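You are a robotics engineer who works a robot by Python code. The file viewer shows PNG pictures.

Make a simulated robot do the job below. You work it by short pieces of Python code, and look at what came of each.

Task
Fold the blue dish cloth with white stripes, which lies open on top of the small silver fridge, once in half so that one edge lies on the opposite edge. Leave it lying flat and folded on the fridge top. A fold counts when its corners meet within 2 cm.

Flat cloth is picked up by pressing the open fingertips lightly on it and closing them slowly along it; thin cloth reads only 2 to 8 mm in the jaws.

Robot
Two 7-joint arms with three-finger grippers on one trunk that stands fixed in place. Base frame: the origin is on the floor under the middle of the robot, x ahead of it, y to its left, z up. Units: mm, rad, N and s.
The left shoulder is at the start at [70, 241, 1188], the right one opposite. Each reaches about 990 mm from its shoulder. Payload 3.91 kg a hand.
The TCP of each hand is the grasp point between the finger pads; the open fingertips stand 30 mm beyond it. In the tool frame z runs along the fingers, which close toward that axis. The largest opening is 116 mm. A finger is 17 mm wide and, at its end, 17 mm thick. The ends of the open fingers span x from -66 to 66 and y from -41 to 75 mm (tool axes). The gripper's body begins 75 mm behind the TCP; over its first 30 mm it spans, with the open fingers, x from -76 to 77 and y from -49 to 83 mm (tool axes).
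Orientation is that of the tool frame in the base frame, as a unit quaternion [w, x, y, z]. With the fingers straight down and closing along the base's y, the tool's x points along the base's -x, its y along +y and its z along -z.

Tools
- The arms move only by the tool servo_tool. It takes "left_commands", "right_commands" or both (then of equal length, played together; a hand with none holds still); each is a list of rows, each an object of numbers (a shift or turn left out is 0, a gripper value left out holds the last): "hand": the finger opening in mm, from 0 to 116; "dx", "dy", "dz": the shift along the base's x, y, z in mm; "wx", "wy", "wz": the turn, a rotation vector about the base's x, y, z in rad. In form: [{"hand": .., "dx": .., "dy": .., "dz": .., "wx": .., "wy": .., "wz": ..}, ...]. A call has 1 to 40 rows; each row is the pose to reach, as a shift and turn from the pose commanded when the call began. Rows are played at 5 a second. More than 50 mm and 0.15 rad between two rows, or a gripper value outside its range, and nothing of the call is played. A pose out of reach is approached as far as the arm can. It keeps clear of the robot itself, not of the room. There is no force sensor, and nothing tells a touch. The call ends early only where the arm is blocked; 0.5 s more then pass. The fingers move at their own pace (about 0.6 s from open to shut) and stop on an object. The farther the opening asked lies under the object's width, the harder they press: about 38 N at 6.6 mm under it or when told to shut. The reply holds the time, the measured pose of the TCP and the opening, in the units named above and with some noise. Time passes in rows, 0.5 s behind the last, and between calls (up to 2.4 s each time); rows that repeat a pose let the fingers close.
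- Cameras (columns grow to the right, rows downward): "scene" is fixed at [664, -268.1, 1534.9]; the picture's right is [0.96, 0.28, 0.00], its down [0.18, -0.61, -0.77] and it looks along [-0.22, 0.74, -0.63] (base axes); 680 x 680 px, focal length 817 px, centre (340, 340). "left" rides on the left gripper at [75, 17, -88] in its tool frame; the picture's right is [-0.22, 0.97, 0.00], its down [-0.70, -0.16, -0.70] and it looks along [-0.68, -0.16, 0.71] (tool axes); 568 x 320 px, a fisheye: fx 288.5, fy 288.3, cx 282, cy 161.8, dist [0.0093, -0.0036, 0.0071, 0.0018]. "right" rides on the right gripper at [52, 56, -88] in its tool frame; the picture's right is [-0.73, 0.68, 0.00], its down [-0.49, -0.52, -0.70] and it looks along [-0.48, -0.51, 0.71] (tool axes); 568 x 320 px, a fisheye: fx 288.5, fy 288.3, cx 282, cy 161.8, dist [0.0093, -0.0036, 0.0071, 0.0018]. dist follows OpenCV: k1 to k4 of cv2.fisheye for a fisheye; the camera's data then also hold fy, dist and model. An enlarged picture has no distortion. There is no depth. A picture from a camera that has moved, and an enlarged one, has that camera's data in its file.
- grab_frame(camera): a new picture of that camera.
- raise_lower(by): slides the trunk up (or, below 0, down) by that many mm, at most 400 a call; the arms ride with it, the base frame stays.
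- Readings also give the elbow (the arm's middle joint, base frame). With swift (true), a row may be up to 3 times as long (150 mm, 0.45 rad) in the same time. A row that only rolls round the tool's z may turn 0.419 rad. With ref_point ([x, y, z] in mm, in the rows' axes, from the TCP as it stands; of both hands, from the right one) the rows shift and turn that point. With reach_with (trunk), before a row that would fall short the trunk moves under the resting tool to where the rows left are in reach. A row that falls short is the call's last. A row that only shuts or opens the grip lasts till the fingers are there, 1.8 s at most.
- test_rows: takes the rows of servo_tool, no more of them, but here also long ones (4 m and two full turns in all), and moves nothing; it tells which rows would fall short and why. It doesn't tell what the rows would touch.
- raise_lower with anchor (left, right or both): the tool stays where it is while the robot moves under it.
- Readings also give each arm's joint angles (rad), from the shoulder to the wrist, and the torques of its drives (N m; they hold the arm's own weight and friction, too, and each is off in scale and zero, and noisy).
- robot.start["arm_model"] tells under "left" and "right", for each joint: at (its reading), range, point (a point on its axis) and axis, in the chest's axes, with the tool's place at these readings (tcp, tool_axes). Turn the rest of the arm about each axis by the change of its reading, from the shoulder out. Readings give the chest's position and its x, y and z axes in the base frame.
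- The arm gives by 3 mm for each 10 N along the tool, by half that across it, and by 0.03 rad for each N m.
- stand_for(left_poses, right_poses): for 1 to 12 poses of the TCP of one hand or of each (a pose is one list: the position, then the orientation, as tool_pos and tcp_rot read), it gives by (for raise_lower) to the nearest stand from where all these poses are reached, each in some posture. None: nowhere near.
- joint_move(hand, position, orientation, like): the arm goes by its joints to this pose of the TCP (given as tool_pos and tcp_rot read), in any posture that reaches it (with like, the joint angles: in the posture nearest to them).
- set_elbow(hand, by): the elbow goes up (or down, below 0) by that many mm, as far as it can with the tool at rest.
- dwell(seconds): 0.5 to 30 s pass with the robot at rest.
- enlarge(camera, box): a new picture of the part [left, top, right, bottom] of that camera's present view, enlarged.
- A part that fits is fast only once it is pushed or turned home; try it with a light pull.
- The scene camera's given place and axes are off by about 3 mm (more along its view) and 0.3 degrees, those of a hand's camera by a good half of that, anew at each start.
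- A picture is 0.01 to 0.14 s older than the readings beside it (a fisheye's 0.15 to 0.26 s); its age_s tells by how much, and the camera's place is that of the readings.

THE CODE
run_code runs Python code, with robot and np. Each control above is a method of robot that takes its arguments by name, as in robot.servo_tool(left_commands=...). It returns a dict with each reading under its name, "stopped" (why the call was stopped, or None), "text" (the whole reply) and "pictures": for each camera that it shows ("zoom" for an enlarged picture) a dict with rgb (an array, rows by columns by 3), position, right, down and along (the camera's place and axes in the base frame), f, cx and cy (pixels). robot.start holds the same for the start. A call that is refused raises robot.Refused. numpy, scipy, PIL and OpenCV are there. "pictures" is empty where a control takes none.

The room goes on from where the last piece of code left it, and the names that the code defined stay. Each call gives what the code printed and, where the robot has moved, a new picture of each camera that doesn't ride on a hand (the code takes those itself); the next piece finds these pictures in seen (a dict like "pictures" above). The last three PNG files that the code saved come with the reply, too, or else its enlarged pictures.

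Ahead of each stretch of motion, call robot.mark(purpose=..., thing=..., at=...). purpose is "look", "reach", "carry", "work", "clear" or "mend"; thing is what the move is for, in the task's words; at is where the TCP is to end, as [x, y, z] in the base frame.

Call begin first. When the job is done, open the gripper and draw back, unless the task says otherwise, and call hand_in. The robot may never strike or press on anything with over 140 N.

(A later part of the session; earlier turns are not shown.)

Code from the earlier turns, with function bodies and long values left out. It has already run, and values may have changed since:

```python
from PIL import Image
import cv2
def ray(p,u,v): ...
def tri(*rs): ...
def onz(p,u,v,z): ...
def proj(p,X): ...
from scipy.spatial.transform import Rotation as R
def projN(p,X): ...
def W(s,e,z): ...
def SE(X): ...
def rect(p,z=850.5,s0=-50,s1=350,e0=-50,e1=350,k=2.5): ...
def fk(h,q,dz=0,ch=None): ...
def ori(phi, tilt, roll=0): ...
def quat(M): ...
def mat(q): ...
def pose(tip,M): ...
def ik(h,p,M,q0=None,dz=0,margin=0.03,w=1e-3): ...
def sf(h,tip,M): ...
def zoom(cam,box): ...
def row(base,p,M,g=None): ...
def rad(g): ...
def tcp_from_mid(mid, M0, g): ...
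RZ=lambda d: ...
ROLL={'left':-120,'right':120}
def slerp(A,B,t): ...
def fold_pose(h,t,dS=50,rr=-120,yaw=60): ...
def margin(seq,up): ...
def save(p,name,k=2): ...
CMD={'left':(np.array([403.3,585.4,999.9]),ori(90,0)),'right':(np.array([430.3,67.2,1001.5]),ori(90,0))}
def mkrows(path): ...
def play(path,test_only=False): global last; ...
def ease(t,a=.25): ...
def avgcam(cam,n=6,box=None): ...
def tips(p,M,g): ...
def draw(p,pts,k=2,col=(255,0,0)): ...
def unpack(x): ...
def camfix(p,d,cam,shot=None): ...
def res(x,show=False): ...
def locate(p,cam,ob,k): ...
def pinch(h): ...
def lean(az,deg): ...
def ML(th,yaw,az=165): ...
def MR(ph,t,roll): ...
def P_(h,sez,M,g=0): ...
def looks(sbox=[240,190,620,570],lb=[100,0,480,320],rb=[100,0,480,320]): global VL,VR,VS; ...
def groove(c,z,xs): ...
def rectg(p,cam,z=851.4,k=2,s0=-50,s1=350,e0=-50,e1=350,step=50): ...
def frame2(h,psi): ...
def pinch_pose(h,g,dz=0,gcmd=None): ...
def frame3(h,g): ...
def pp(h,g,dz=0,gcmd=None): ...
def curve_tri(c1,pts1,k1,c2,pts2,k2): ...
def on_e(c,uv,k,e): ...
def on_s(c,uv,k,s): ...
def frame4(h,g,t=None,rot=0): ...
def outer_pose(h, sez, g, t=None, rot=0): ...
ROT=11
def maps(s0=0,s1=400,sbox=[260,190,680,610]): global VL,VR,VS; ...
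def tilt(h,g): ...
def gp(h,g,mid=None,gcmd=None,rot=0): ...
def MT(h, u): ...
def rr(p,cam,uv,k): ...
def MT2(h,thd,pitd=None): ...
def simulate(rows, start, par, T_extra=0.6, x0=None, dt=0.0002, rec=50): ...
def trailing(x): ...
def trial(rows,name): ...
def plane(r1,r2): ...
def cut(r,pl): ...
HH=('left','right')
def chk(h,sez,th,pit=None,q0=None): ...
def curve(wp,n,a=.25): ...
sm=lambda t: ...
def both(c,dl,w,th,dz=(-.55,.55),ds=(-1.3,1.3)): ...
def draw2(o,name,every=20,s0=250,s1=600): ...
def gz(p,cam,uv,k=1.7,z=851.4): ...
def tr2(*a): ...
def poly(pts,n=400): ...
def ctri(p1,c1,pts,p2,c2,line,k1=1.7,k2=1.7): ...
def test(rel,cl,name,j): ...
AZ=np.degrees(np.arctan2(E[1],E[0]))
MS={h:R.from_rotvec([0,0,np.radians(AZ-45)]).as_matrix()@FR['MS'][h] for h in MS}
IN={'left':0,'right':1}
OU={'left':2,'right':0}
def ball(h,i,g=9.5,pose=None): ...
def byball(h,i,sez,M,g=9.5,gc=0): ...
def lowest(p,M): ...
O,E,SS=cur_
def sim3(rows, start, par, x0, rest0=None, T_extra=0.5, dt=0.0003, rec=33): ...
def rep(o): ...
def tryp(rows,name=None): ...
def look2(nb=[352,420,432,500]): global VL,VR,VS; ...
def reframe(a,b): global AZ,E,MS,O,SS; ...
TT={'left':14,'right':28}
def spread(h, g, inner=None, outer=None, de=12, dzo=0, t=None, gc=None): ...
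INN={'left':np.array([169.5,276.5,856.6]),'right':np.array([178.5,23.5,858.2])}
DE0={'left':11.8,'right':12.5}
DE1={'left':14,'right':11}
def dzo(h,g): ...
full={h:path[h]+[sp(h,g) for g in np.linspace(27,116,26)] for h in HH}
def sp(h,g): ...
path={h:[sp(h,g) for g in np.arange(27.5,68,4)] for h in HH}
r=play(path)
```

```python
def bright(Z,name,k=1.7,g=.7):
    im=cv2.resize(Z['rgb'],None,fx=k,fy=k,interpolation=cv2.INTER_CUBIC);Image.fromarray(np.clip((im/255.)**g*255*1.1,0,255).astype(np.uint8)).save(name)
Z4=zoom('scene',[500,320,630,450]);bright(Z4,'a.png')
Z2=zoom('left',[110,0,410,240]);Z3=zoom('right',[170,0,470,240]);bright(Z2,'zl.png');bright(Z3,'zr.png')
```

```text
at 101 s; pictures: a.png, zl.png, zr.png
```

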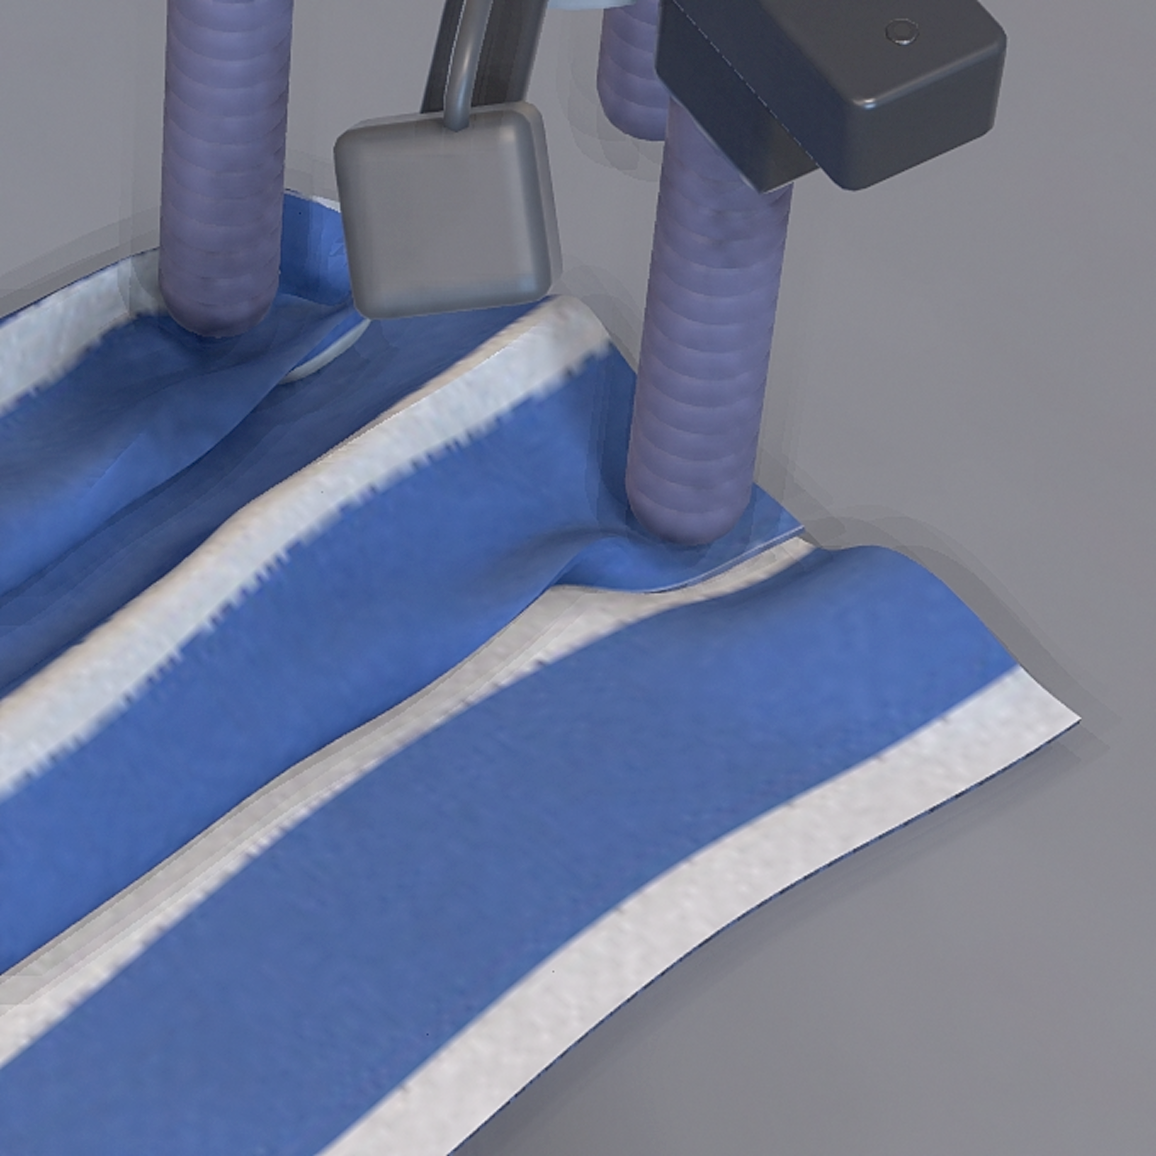

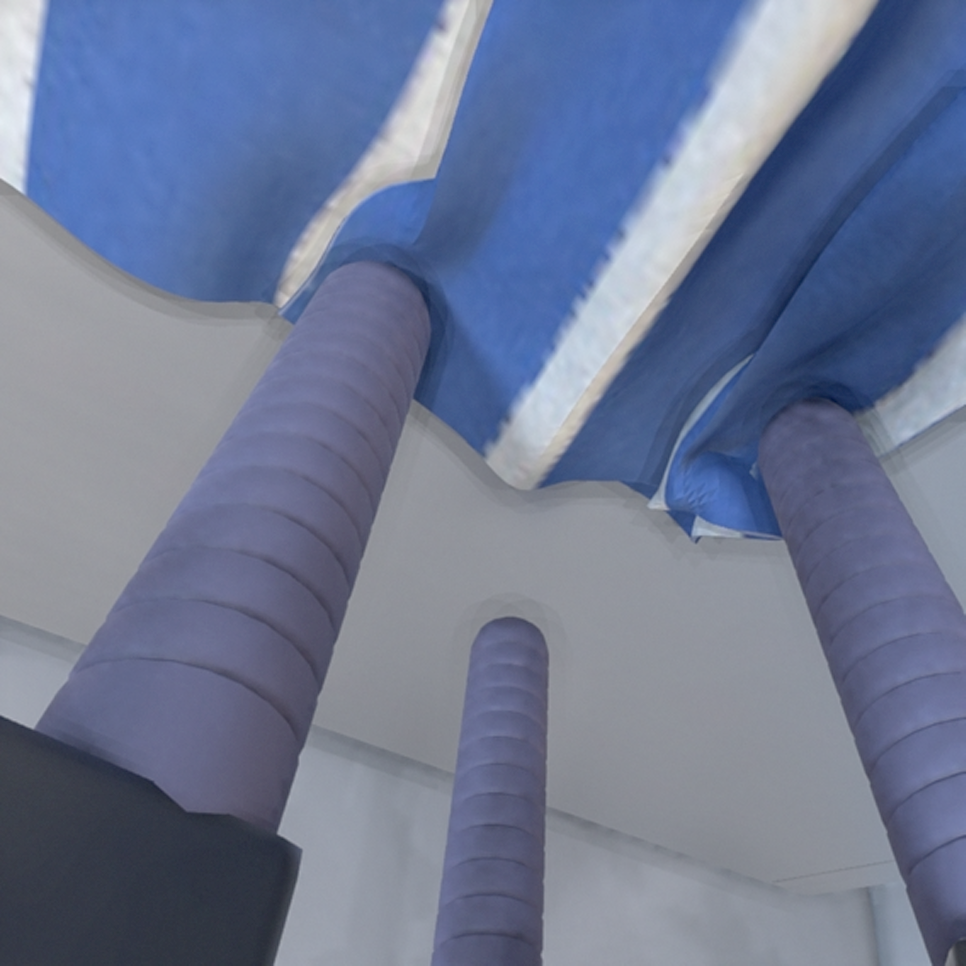

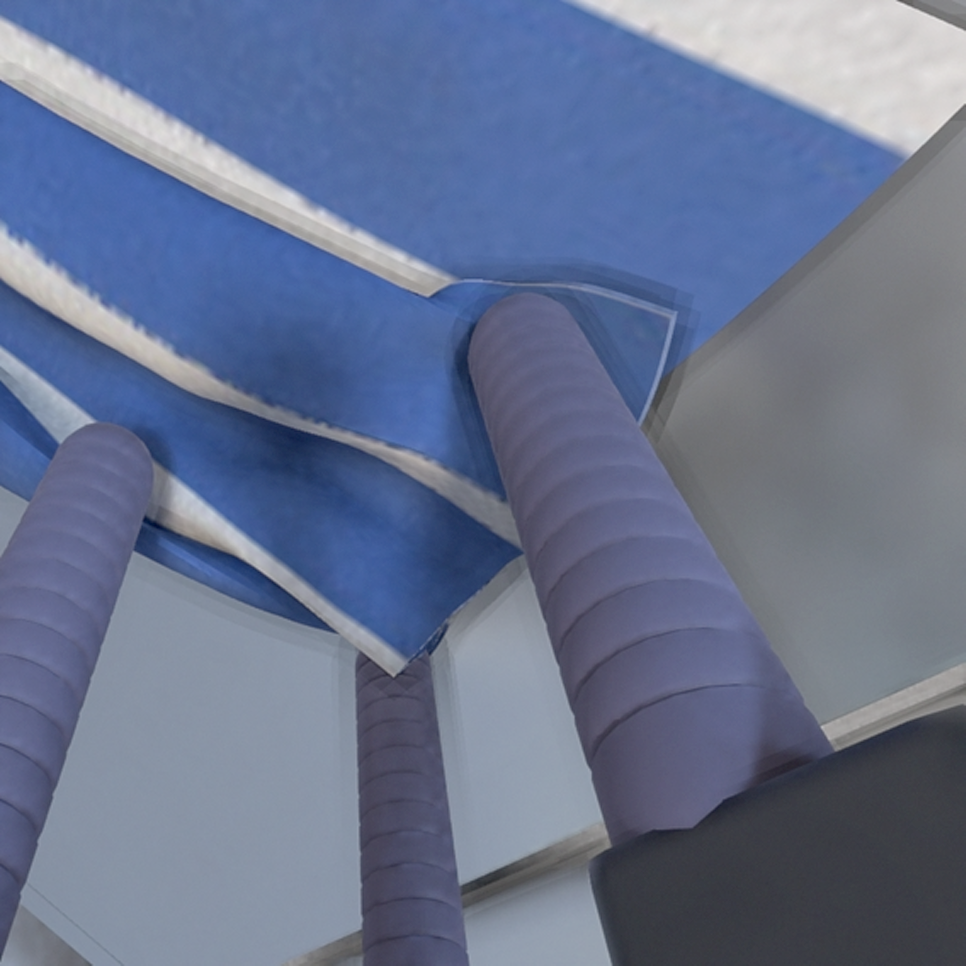

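```python
def sp(h,g):
    u=sm((g-67.5)/45);de={'left':16-4.5*u,'right':9.5-4*u}[h]
    return spread(h,g,INN[h],de=de,dzo=.6+(.3 if h=='right' else 0))
gs=np.linspace(67.5,116,13)[1:]
path={'left':[sp('left',g) for g in gs],'right':[sp('right',g) for g in np.linspace(67.5,114,13)[1:]]}
r=play(path)
if r: look2([375,455,465,545])
```

```text
left 12 rows, max step [2.068 0.013]
right 12 rows, max step [1.929 0.009]
every row is in reach
time_s: 103.5
left_tool_pos: [725.3, 564.1, 889.9]
left_tcp_rot: [-0.114, 0.714, -0.69, -0.03]
left_finger_gap: 116.1
left_joint angles: [2.021, 0.017, -0.812, 1.093, 1.0, -1.147, 1.18]
left_joint torques: [27.31, -4.26, -6.63, -7.64, 0.04, 0.24, -0.07]
left_elbow: [412.3, 271.0, 1231.0]
right_tool_pos: [584.5, 338.4, 895.0]
right_tcp_rot: [-0.167, 0.941, 0.24, 0.171]
right_finger_gap: 114.2
right_joint angles: [1.473, -0.22, 1.712, 1.183, 0.819, 1.457, 0.487]
right_joint torques: [21.8, -1.72, 10.85, 0.06, -0.43, -0.38, 0.07]
right_elbow: [424.2, -127.3, 1058.4]
left joints allow a turn about the tool's z of: [5.061, -1.745]
right joints allow a turn about the tool's z of: [2.793, -3.665]
trunk travel left (down, up): [-625.0, 215.0]
chest position: [4.5, 2.3, 1088.2]
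chest axes: [[1.0, 0.0, -0.0041], [0.0, 1.0, -0.0017], [0.0041, 0.0017, 1.0]]
left pos err [-1.1 -0.4  3.4] rot err [-0.007  0.004  0.003]
right pos err [-2.6 -1.5  1.5] rot err [-0.001  0.01  -0.003]
left [array([168.9, 275.1, 860.9]), array([216.1, 377.5, 884.6]), array([283.5, 287. , 861.5])]
right [array([290.3,  25.9, 860.7]), array([176.8,  20.7, 860.7]), array([229.6, 110.3, 906.4])]
at 103 s; pictures: scene, s.png, b.png, a.png
```

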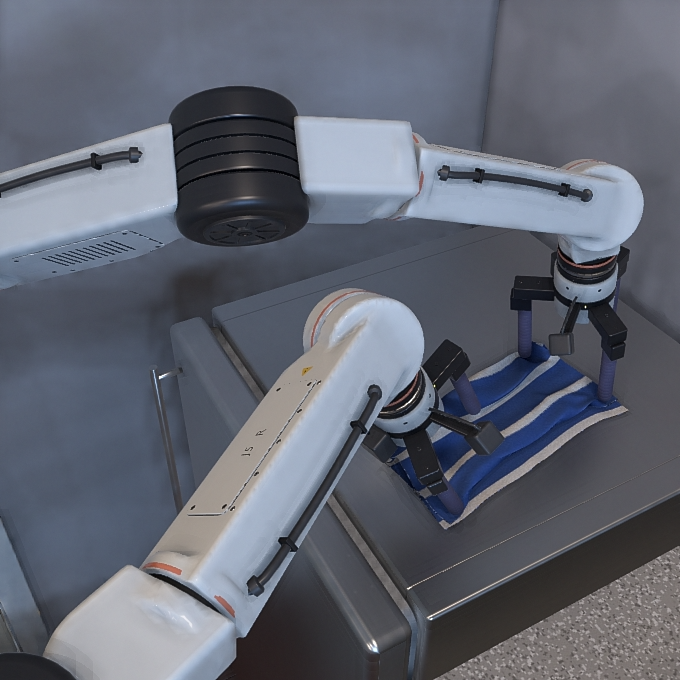

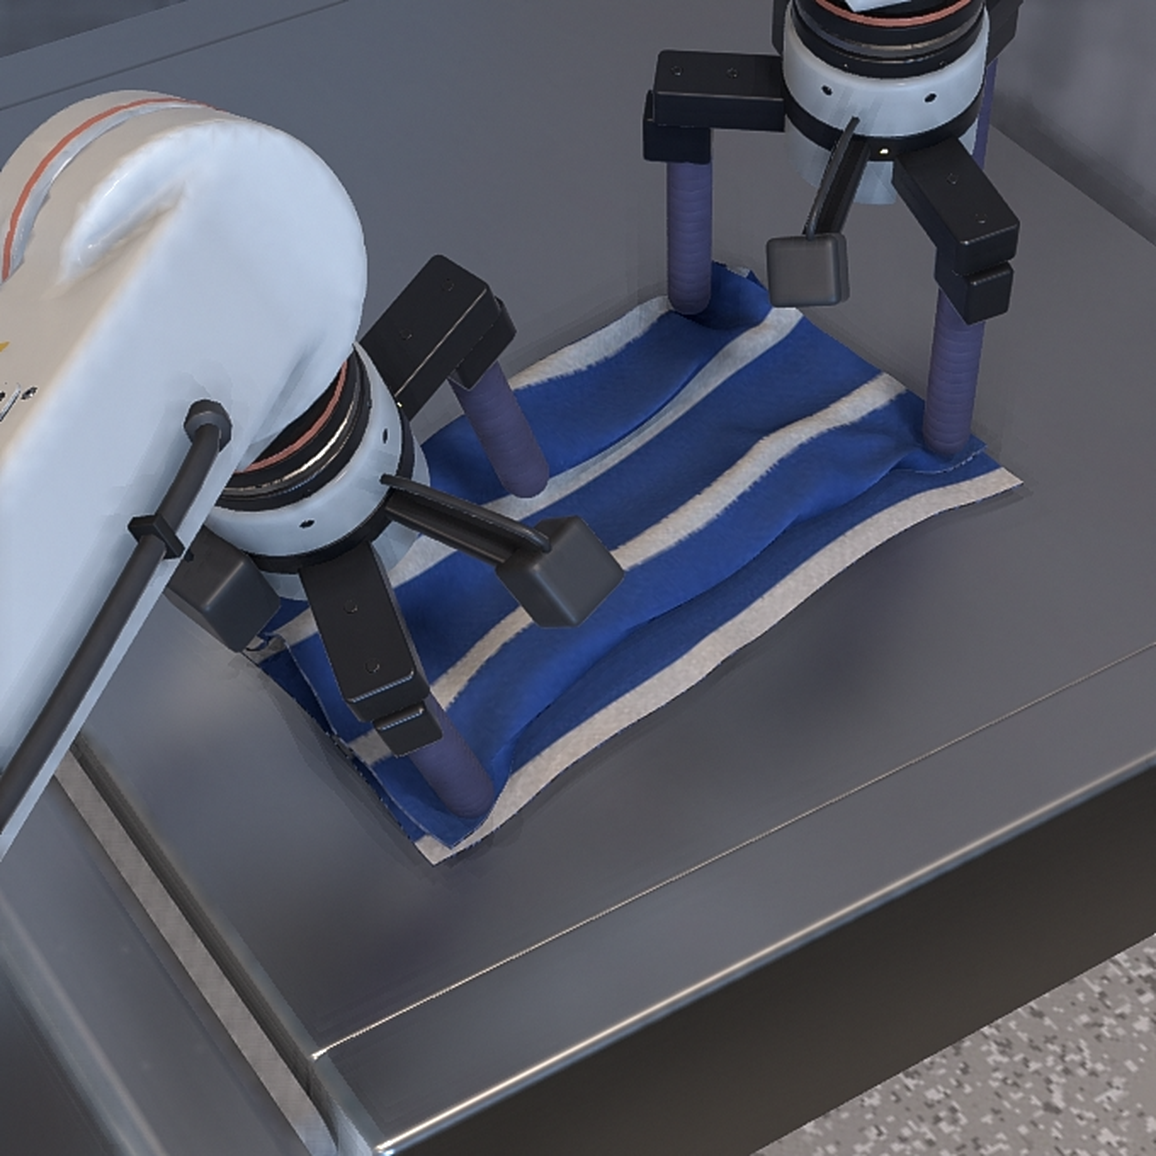

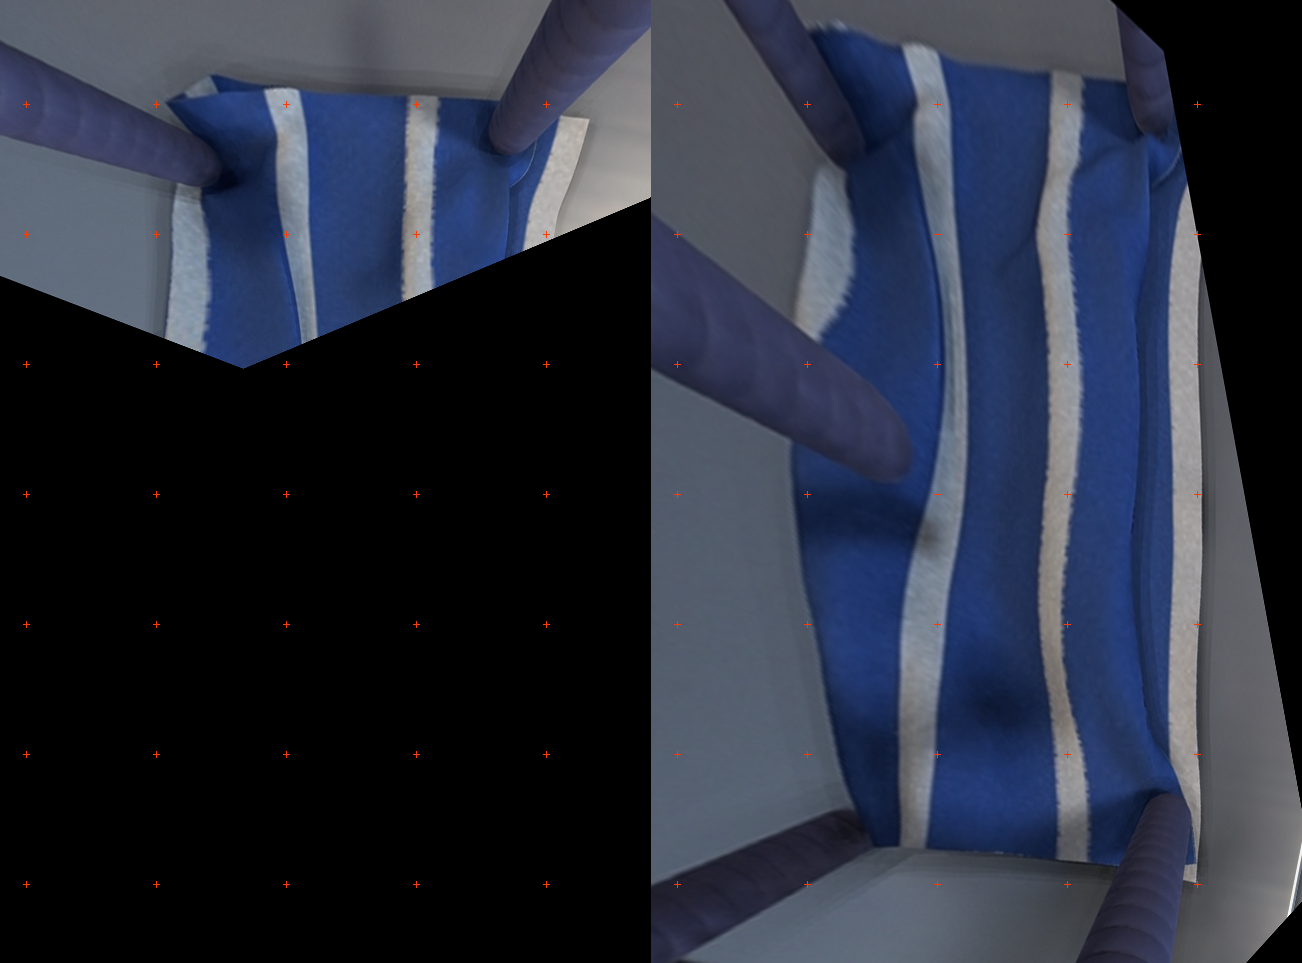

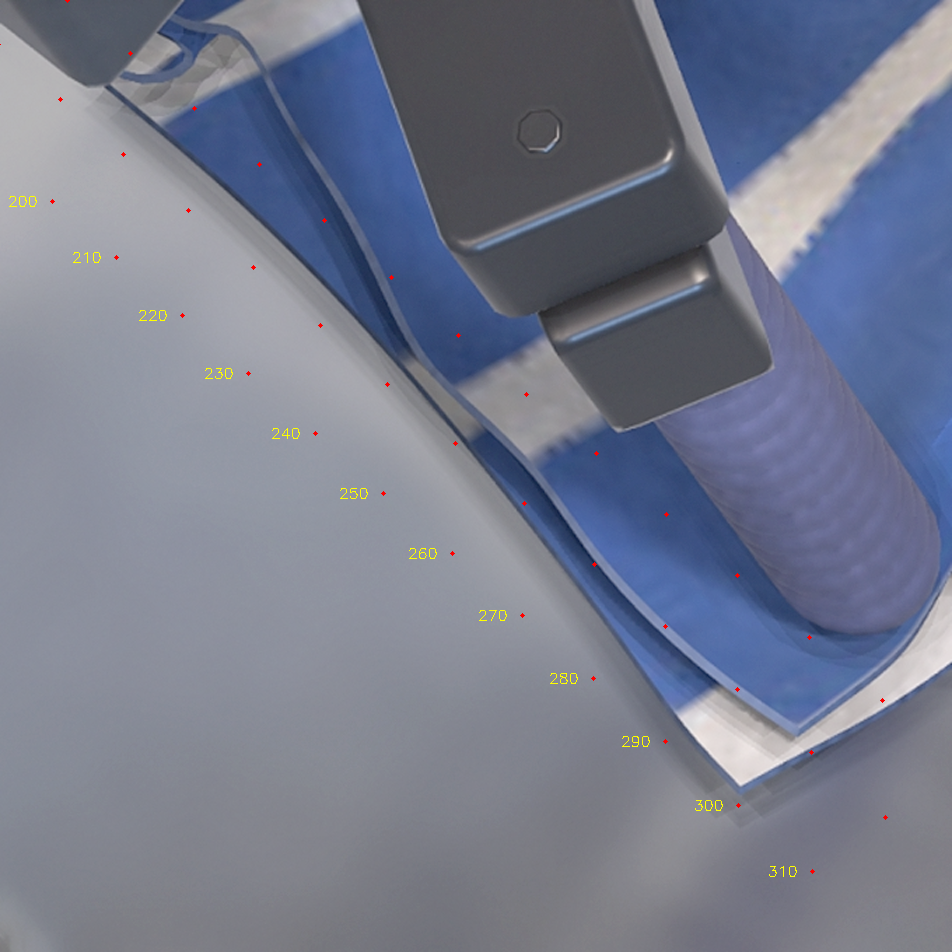

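```python
Z4=zoom('scene',[505,320,645,460]);bright(Z4,'a.png')
Z2=zoom('left',[40,0,540,300]);Z3=zoom('right',[60,0,520,300]);bright(Z2,'zl.png',2);bright(Z3,'zr.png',2)
```

```text
at 103 s; pictures: a.png, zl.png, zr.png
```

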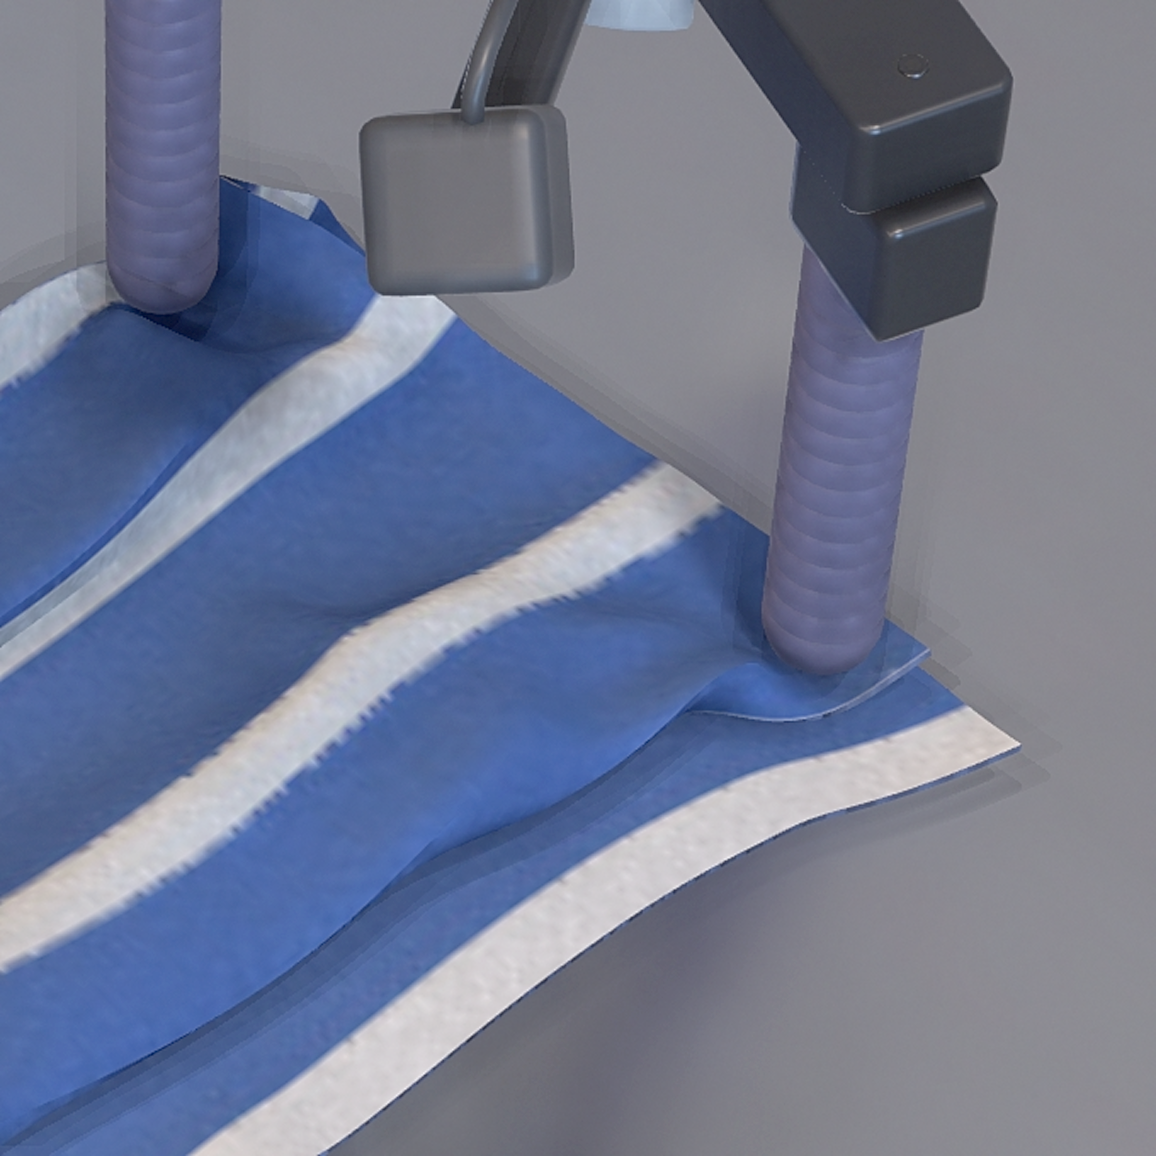

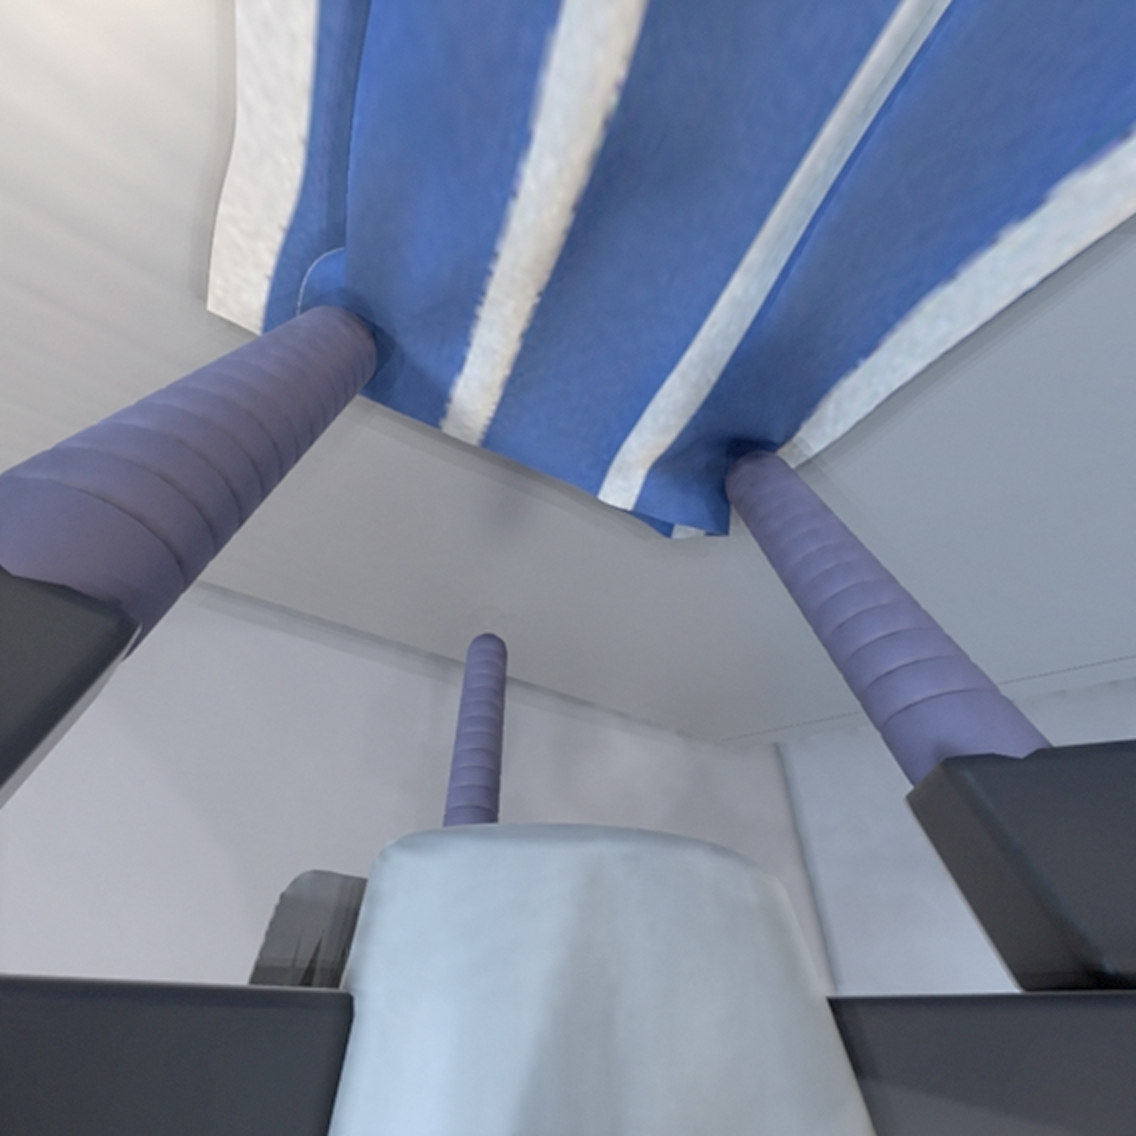

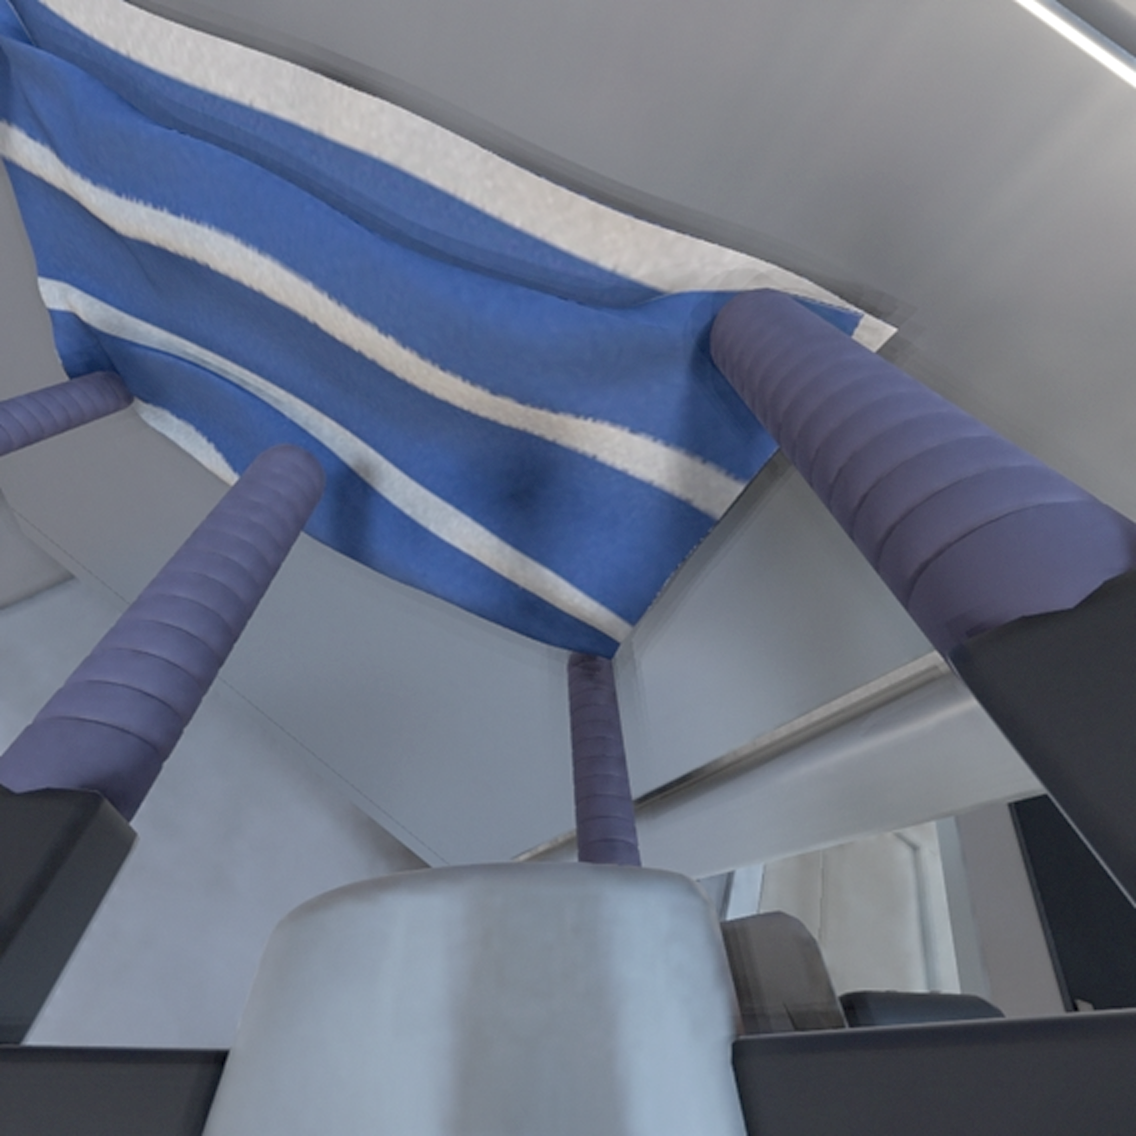

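```python
X,er=tri(rr(Z4,'scene',(1020,746),1.7),rr(Z2,'left',(207,309),2));print('B',SE(X).round(1),er,'C',gz(Z4,'scene',(930,651),1.7,857))
oR=ball('right',0,114);print(oR,ball('left',2,116))
OUT={'right':np.array([oR[0],oR[1],859.1])}
path={'left':[spread('left',116,INN['left'],de=11.5,dzo=d) for d in (2,5,9,12.5,14)],
      'right':[spread('right',g,None,OUT['right'],de=5.5,dzo=d) for g,d in ((114,-1),(114,-6),(114,-13),(114,-19),(114,-22))]}
r=play(path)
if r: look2([362,440,462,540])
```

```text
B [315.4 293.  853.4] [0.1, 0.1] C [297.  295.9 857. ]
[291.8123559  29.        859.6      ] [284.10427566 288.         857.9       ]
left 5 rows, max step [2.16  0.035]
right 5 rows, max step [4.156 0.062]
every row is in reach
time_s: 104.8
left_tool_pos: [722.7, 564.8, 895.8]
left_tcp_rot: [-0.125, 0.718, -0.685, 0.023]
left_finger_gap: 116.1
left_joint angles: [2.082, 0.035, -0.787, 1.18, 1.07, -1.066, 1.059]
left_joint torques: [26.36, -4.98, -6.2, -8.23, 0.3, 0.17, 0.0]
left_elbow: [402.1, 277.5, 1247.4]
right_tool_pos: [591.0, 333.2, 905.3]
right_tcp_rot: [-0.236, 0.941, 0.216, 0.112]
right_finger_gap: 114.2
right_joint angles: [1.419, -0.188, 1.813, 1.138, 0.941, 1.445, 0.414]
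right_joint torques: [23.14, -3.38, 11.18, 1.65, 0.04, -0.43, 0.35]
right_elbow: [424.6, -138.8, 1041.5]
left joints allow a turn about the tool's z of: [5.061, -1.92]
right joints allow a turn about the tool's z of: [2.793, -3.491]
trunk travel left (down, up): [-625.0, 215.0]
chest position: [4.6, 2.1, 1085.7]
chest axes: [[1.0, 0.0, -0.0044], [0.0, 1.0, -0.0017], [0.0044, 0.0017, 1.0]]
left pos err [-0.6 -1.8  3.1] rot err [0.001 0.009 0.002]
right pos err [-2.8 -2.2  1.3] rot err [-0.005 -0.006 -0.004]
left [array([169.8, 274.3, 861. ]), array([214.2, 376.7, 890. ]), array([283.7, 286.2, 874. ])]
right [array([291.1,  25.3, 860.8]), array([179.6,  20.3, 881.9]), array([240.2, 109.6, 917.5])]
at 105 s; pictures: scene, s.png, b.png, a.png
```

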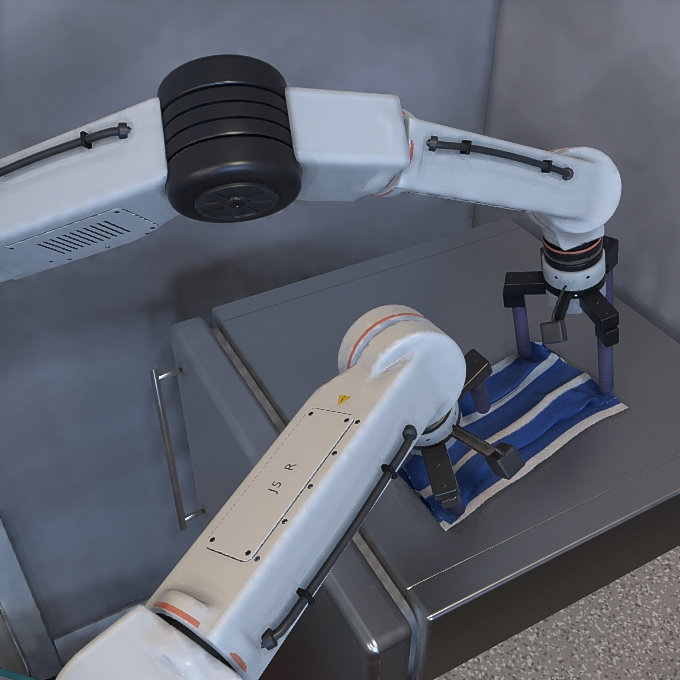

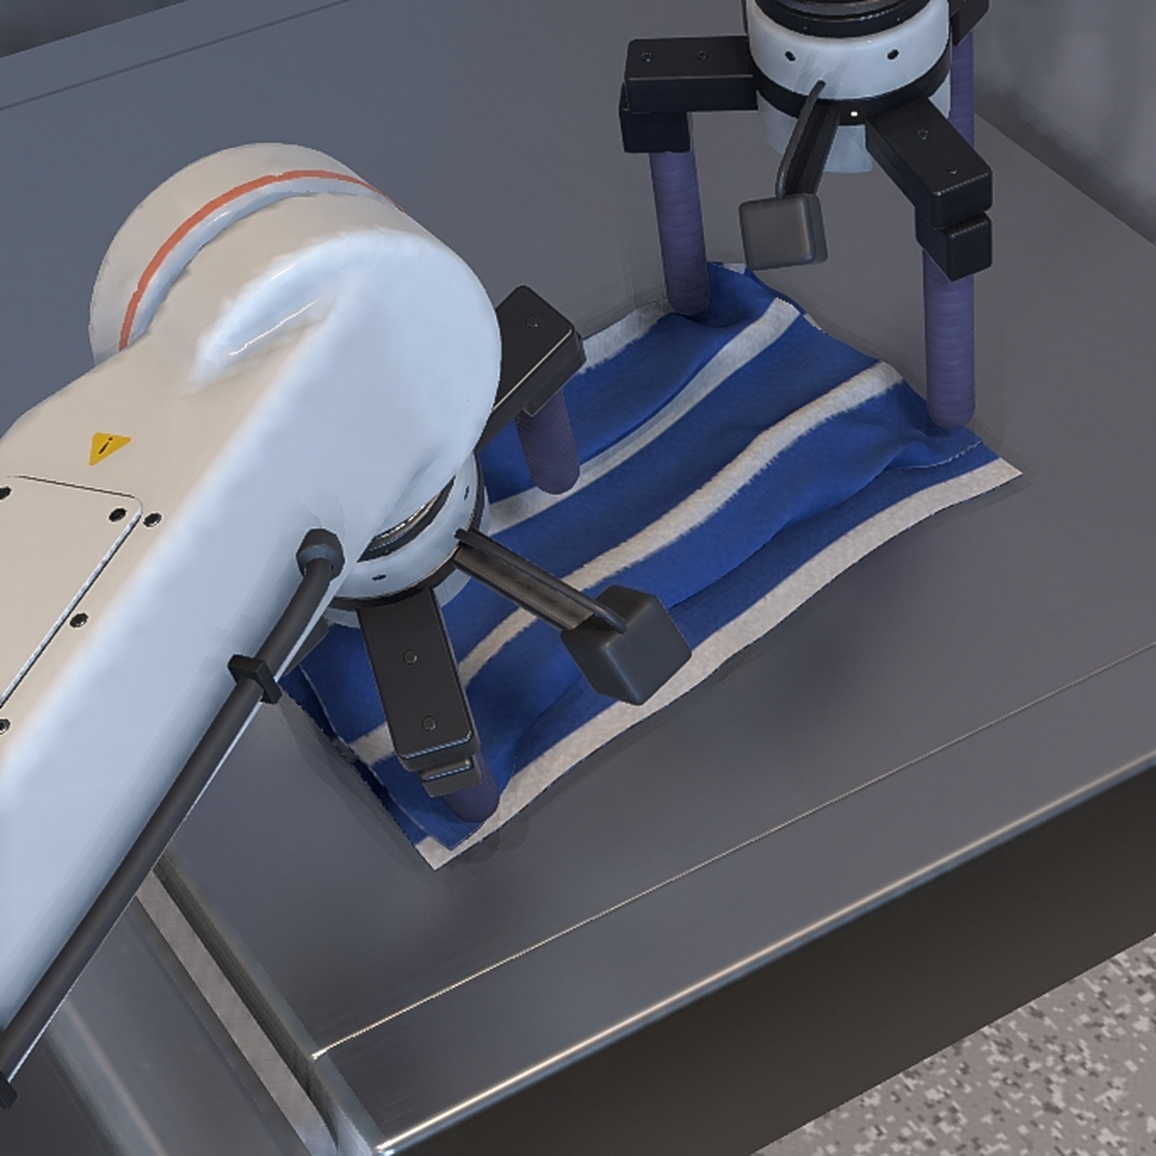

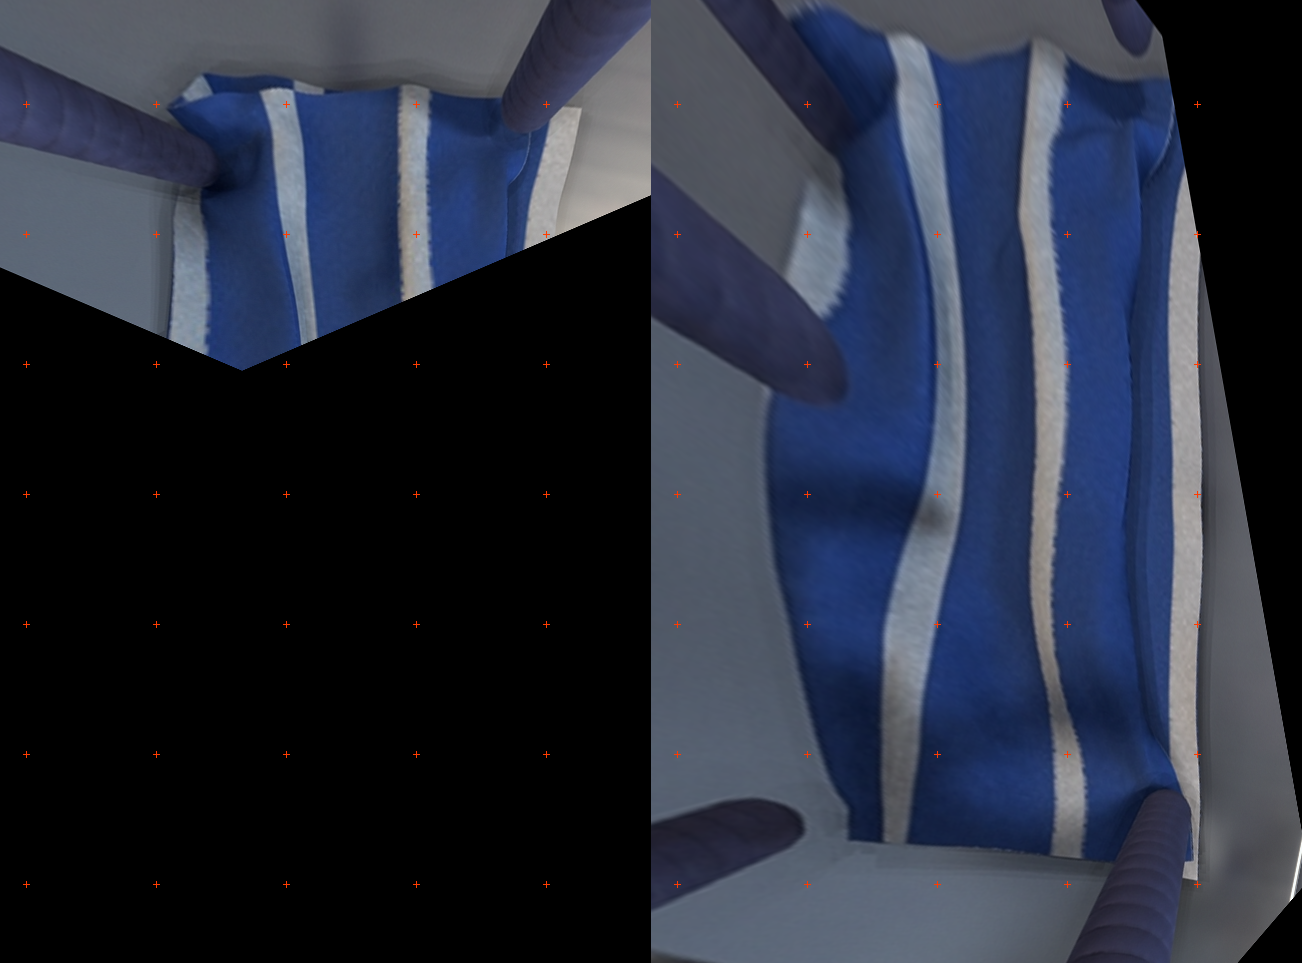

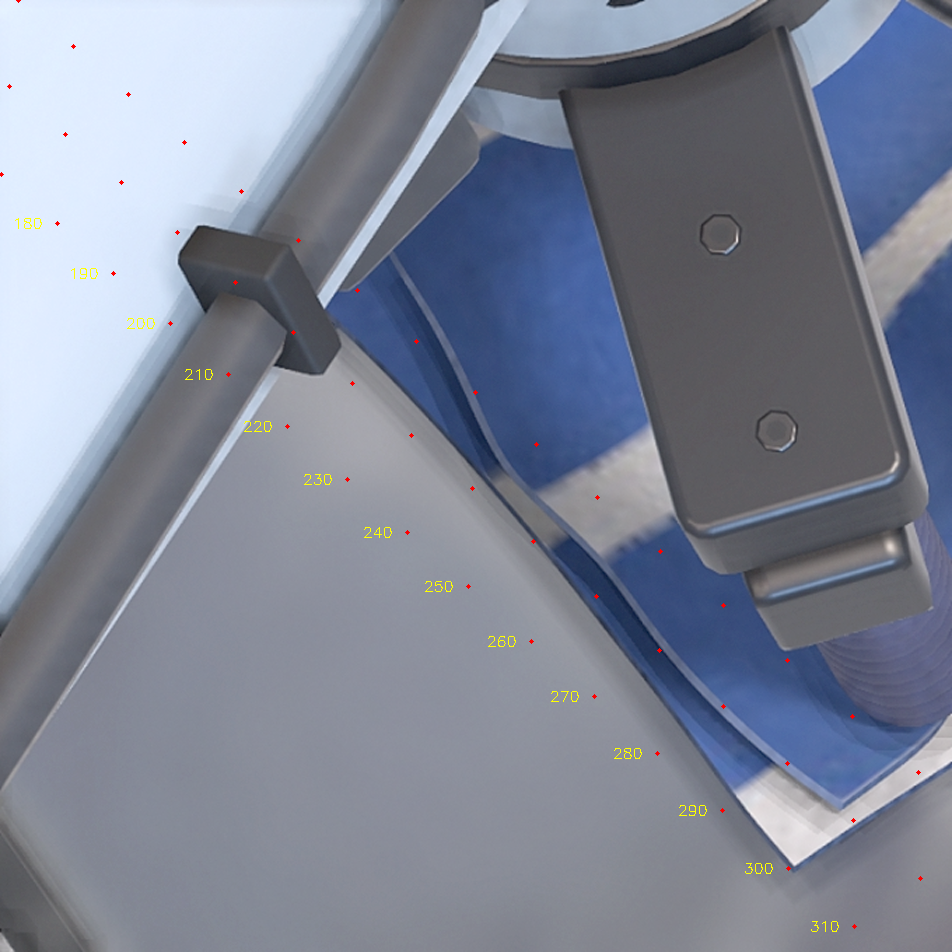

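```python
L_=[(110,12.5,13),(104,14,9),(100.5,15,4),(100.5,15,1.6),(100.5,15,1.2),(104,15.5,1.2),(108,16,1.2),(112,16.5,1.2),(116,17,1.2)]
path={'left':[spread('left',g,INN['left'],de=de,dzo=d) for g,de,d in L_]}
print([ball('left',2,x[2],x).round(1) for x in path['left']])
robot.mark(purpose='work',thing='blue dish cloth: draw the far upper corner onto the lower one',at=[float(x) for x in path['left'][-1][0]])
r=play(path)
if r:
    look2();Z4=zoom('scene',[505,320,645,460]);bright(Z4,'a.png')
```

```text
[array([278. , 289. , 870.3]), array([273. , 290.5, 866.3]), array([270.1, 291.5, 861.3]), array([270.1, 291.5, 858.9]), array([270.1, 291.5, 858.5]), array([273.1, 292. , 858.5]), array([276.6, 292.5, 858.5]), array([280. , 293. , 858.5]), array([283.4, 293.5, 858.5])]
left 9 rows, max step [3.    0.049]
every row is in reach
time_s: 107.1
left_tool_pos: [726.3, 565.9, 889.7]
left_tcp_rot: [-0.114, 0.73, -0.673, -0.032]
left_finger_gap: 116.1
left_joint angles: [2.009, 0.016, -0.831, 1.079, 1.014, -1.164, 1.237]
left_joint torques: [26.59, -3.86, -6.77, -8.01, 0.01, 0.14, 0.1]
left_elbow: [415.2, 272.6, 1223.0]
right_tool_pos: [591.0, 333.3, 905.2]
right_tcp_rot: [-0.236, 0.941, 0.216, 0.112]
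right_finger_gap: 114.2
right_joint angles: [1.421, -0.188, 1.812, 1.138, 0.939, 1.445, 0.414]
right_joint torques: [23.4, -2.8, 11.34, 1.66, 0.07, -0.44, 0.31]
right_elbow: [425.6, -137.2, 1040.8]
left joints allow a turn about the tool's z of: [5.061, -1.745]
trunk travel left (down, up): [-625.0, 215.0]
chest position: [4.6, 2.0, 1085.7]
chest axes: [[1.0, 0.0, -0.0044], [0.0, 1.0, -0.0016], [0.0044, 0.0016, 1.0]]
left pos err [-0.1 -1.8  2.9] rot err [-0.003  0.006  0.002]
left [array([170.3, 274.7, 860.6]), array([212.7, 379.2, 884.4]), array([284.3, 291.9, 861.4])]
right [array([291.1,  25.4, 860.7]), array([179.6,  20.4, 881.8]), array([240.2, 109.7, 917.4])]
at 107 s; pictures: scene, s.png, b.png, a.png
```

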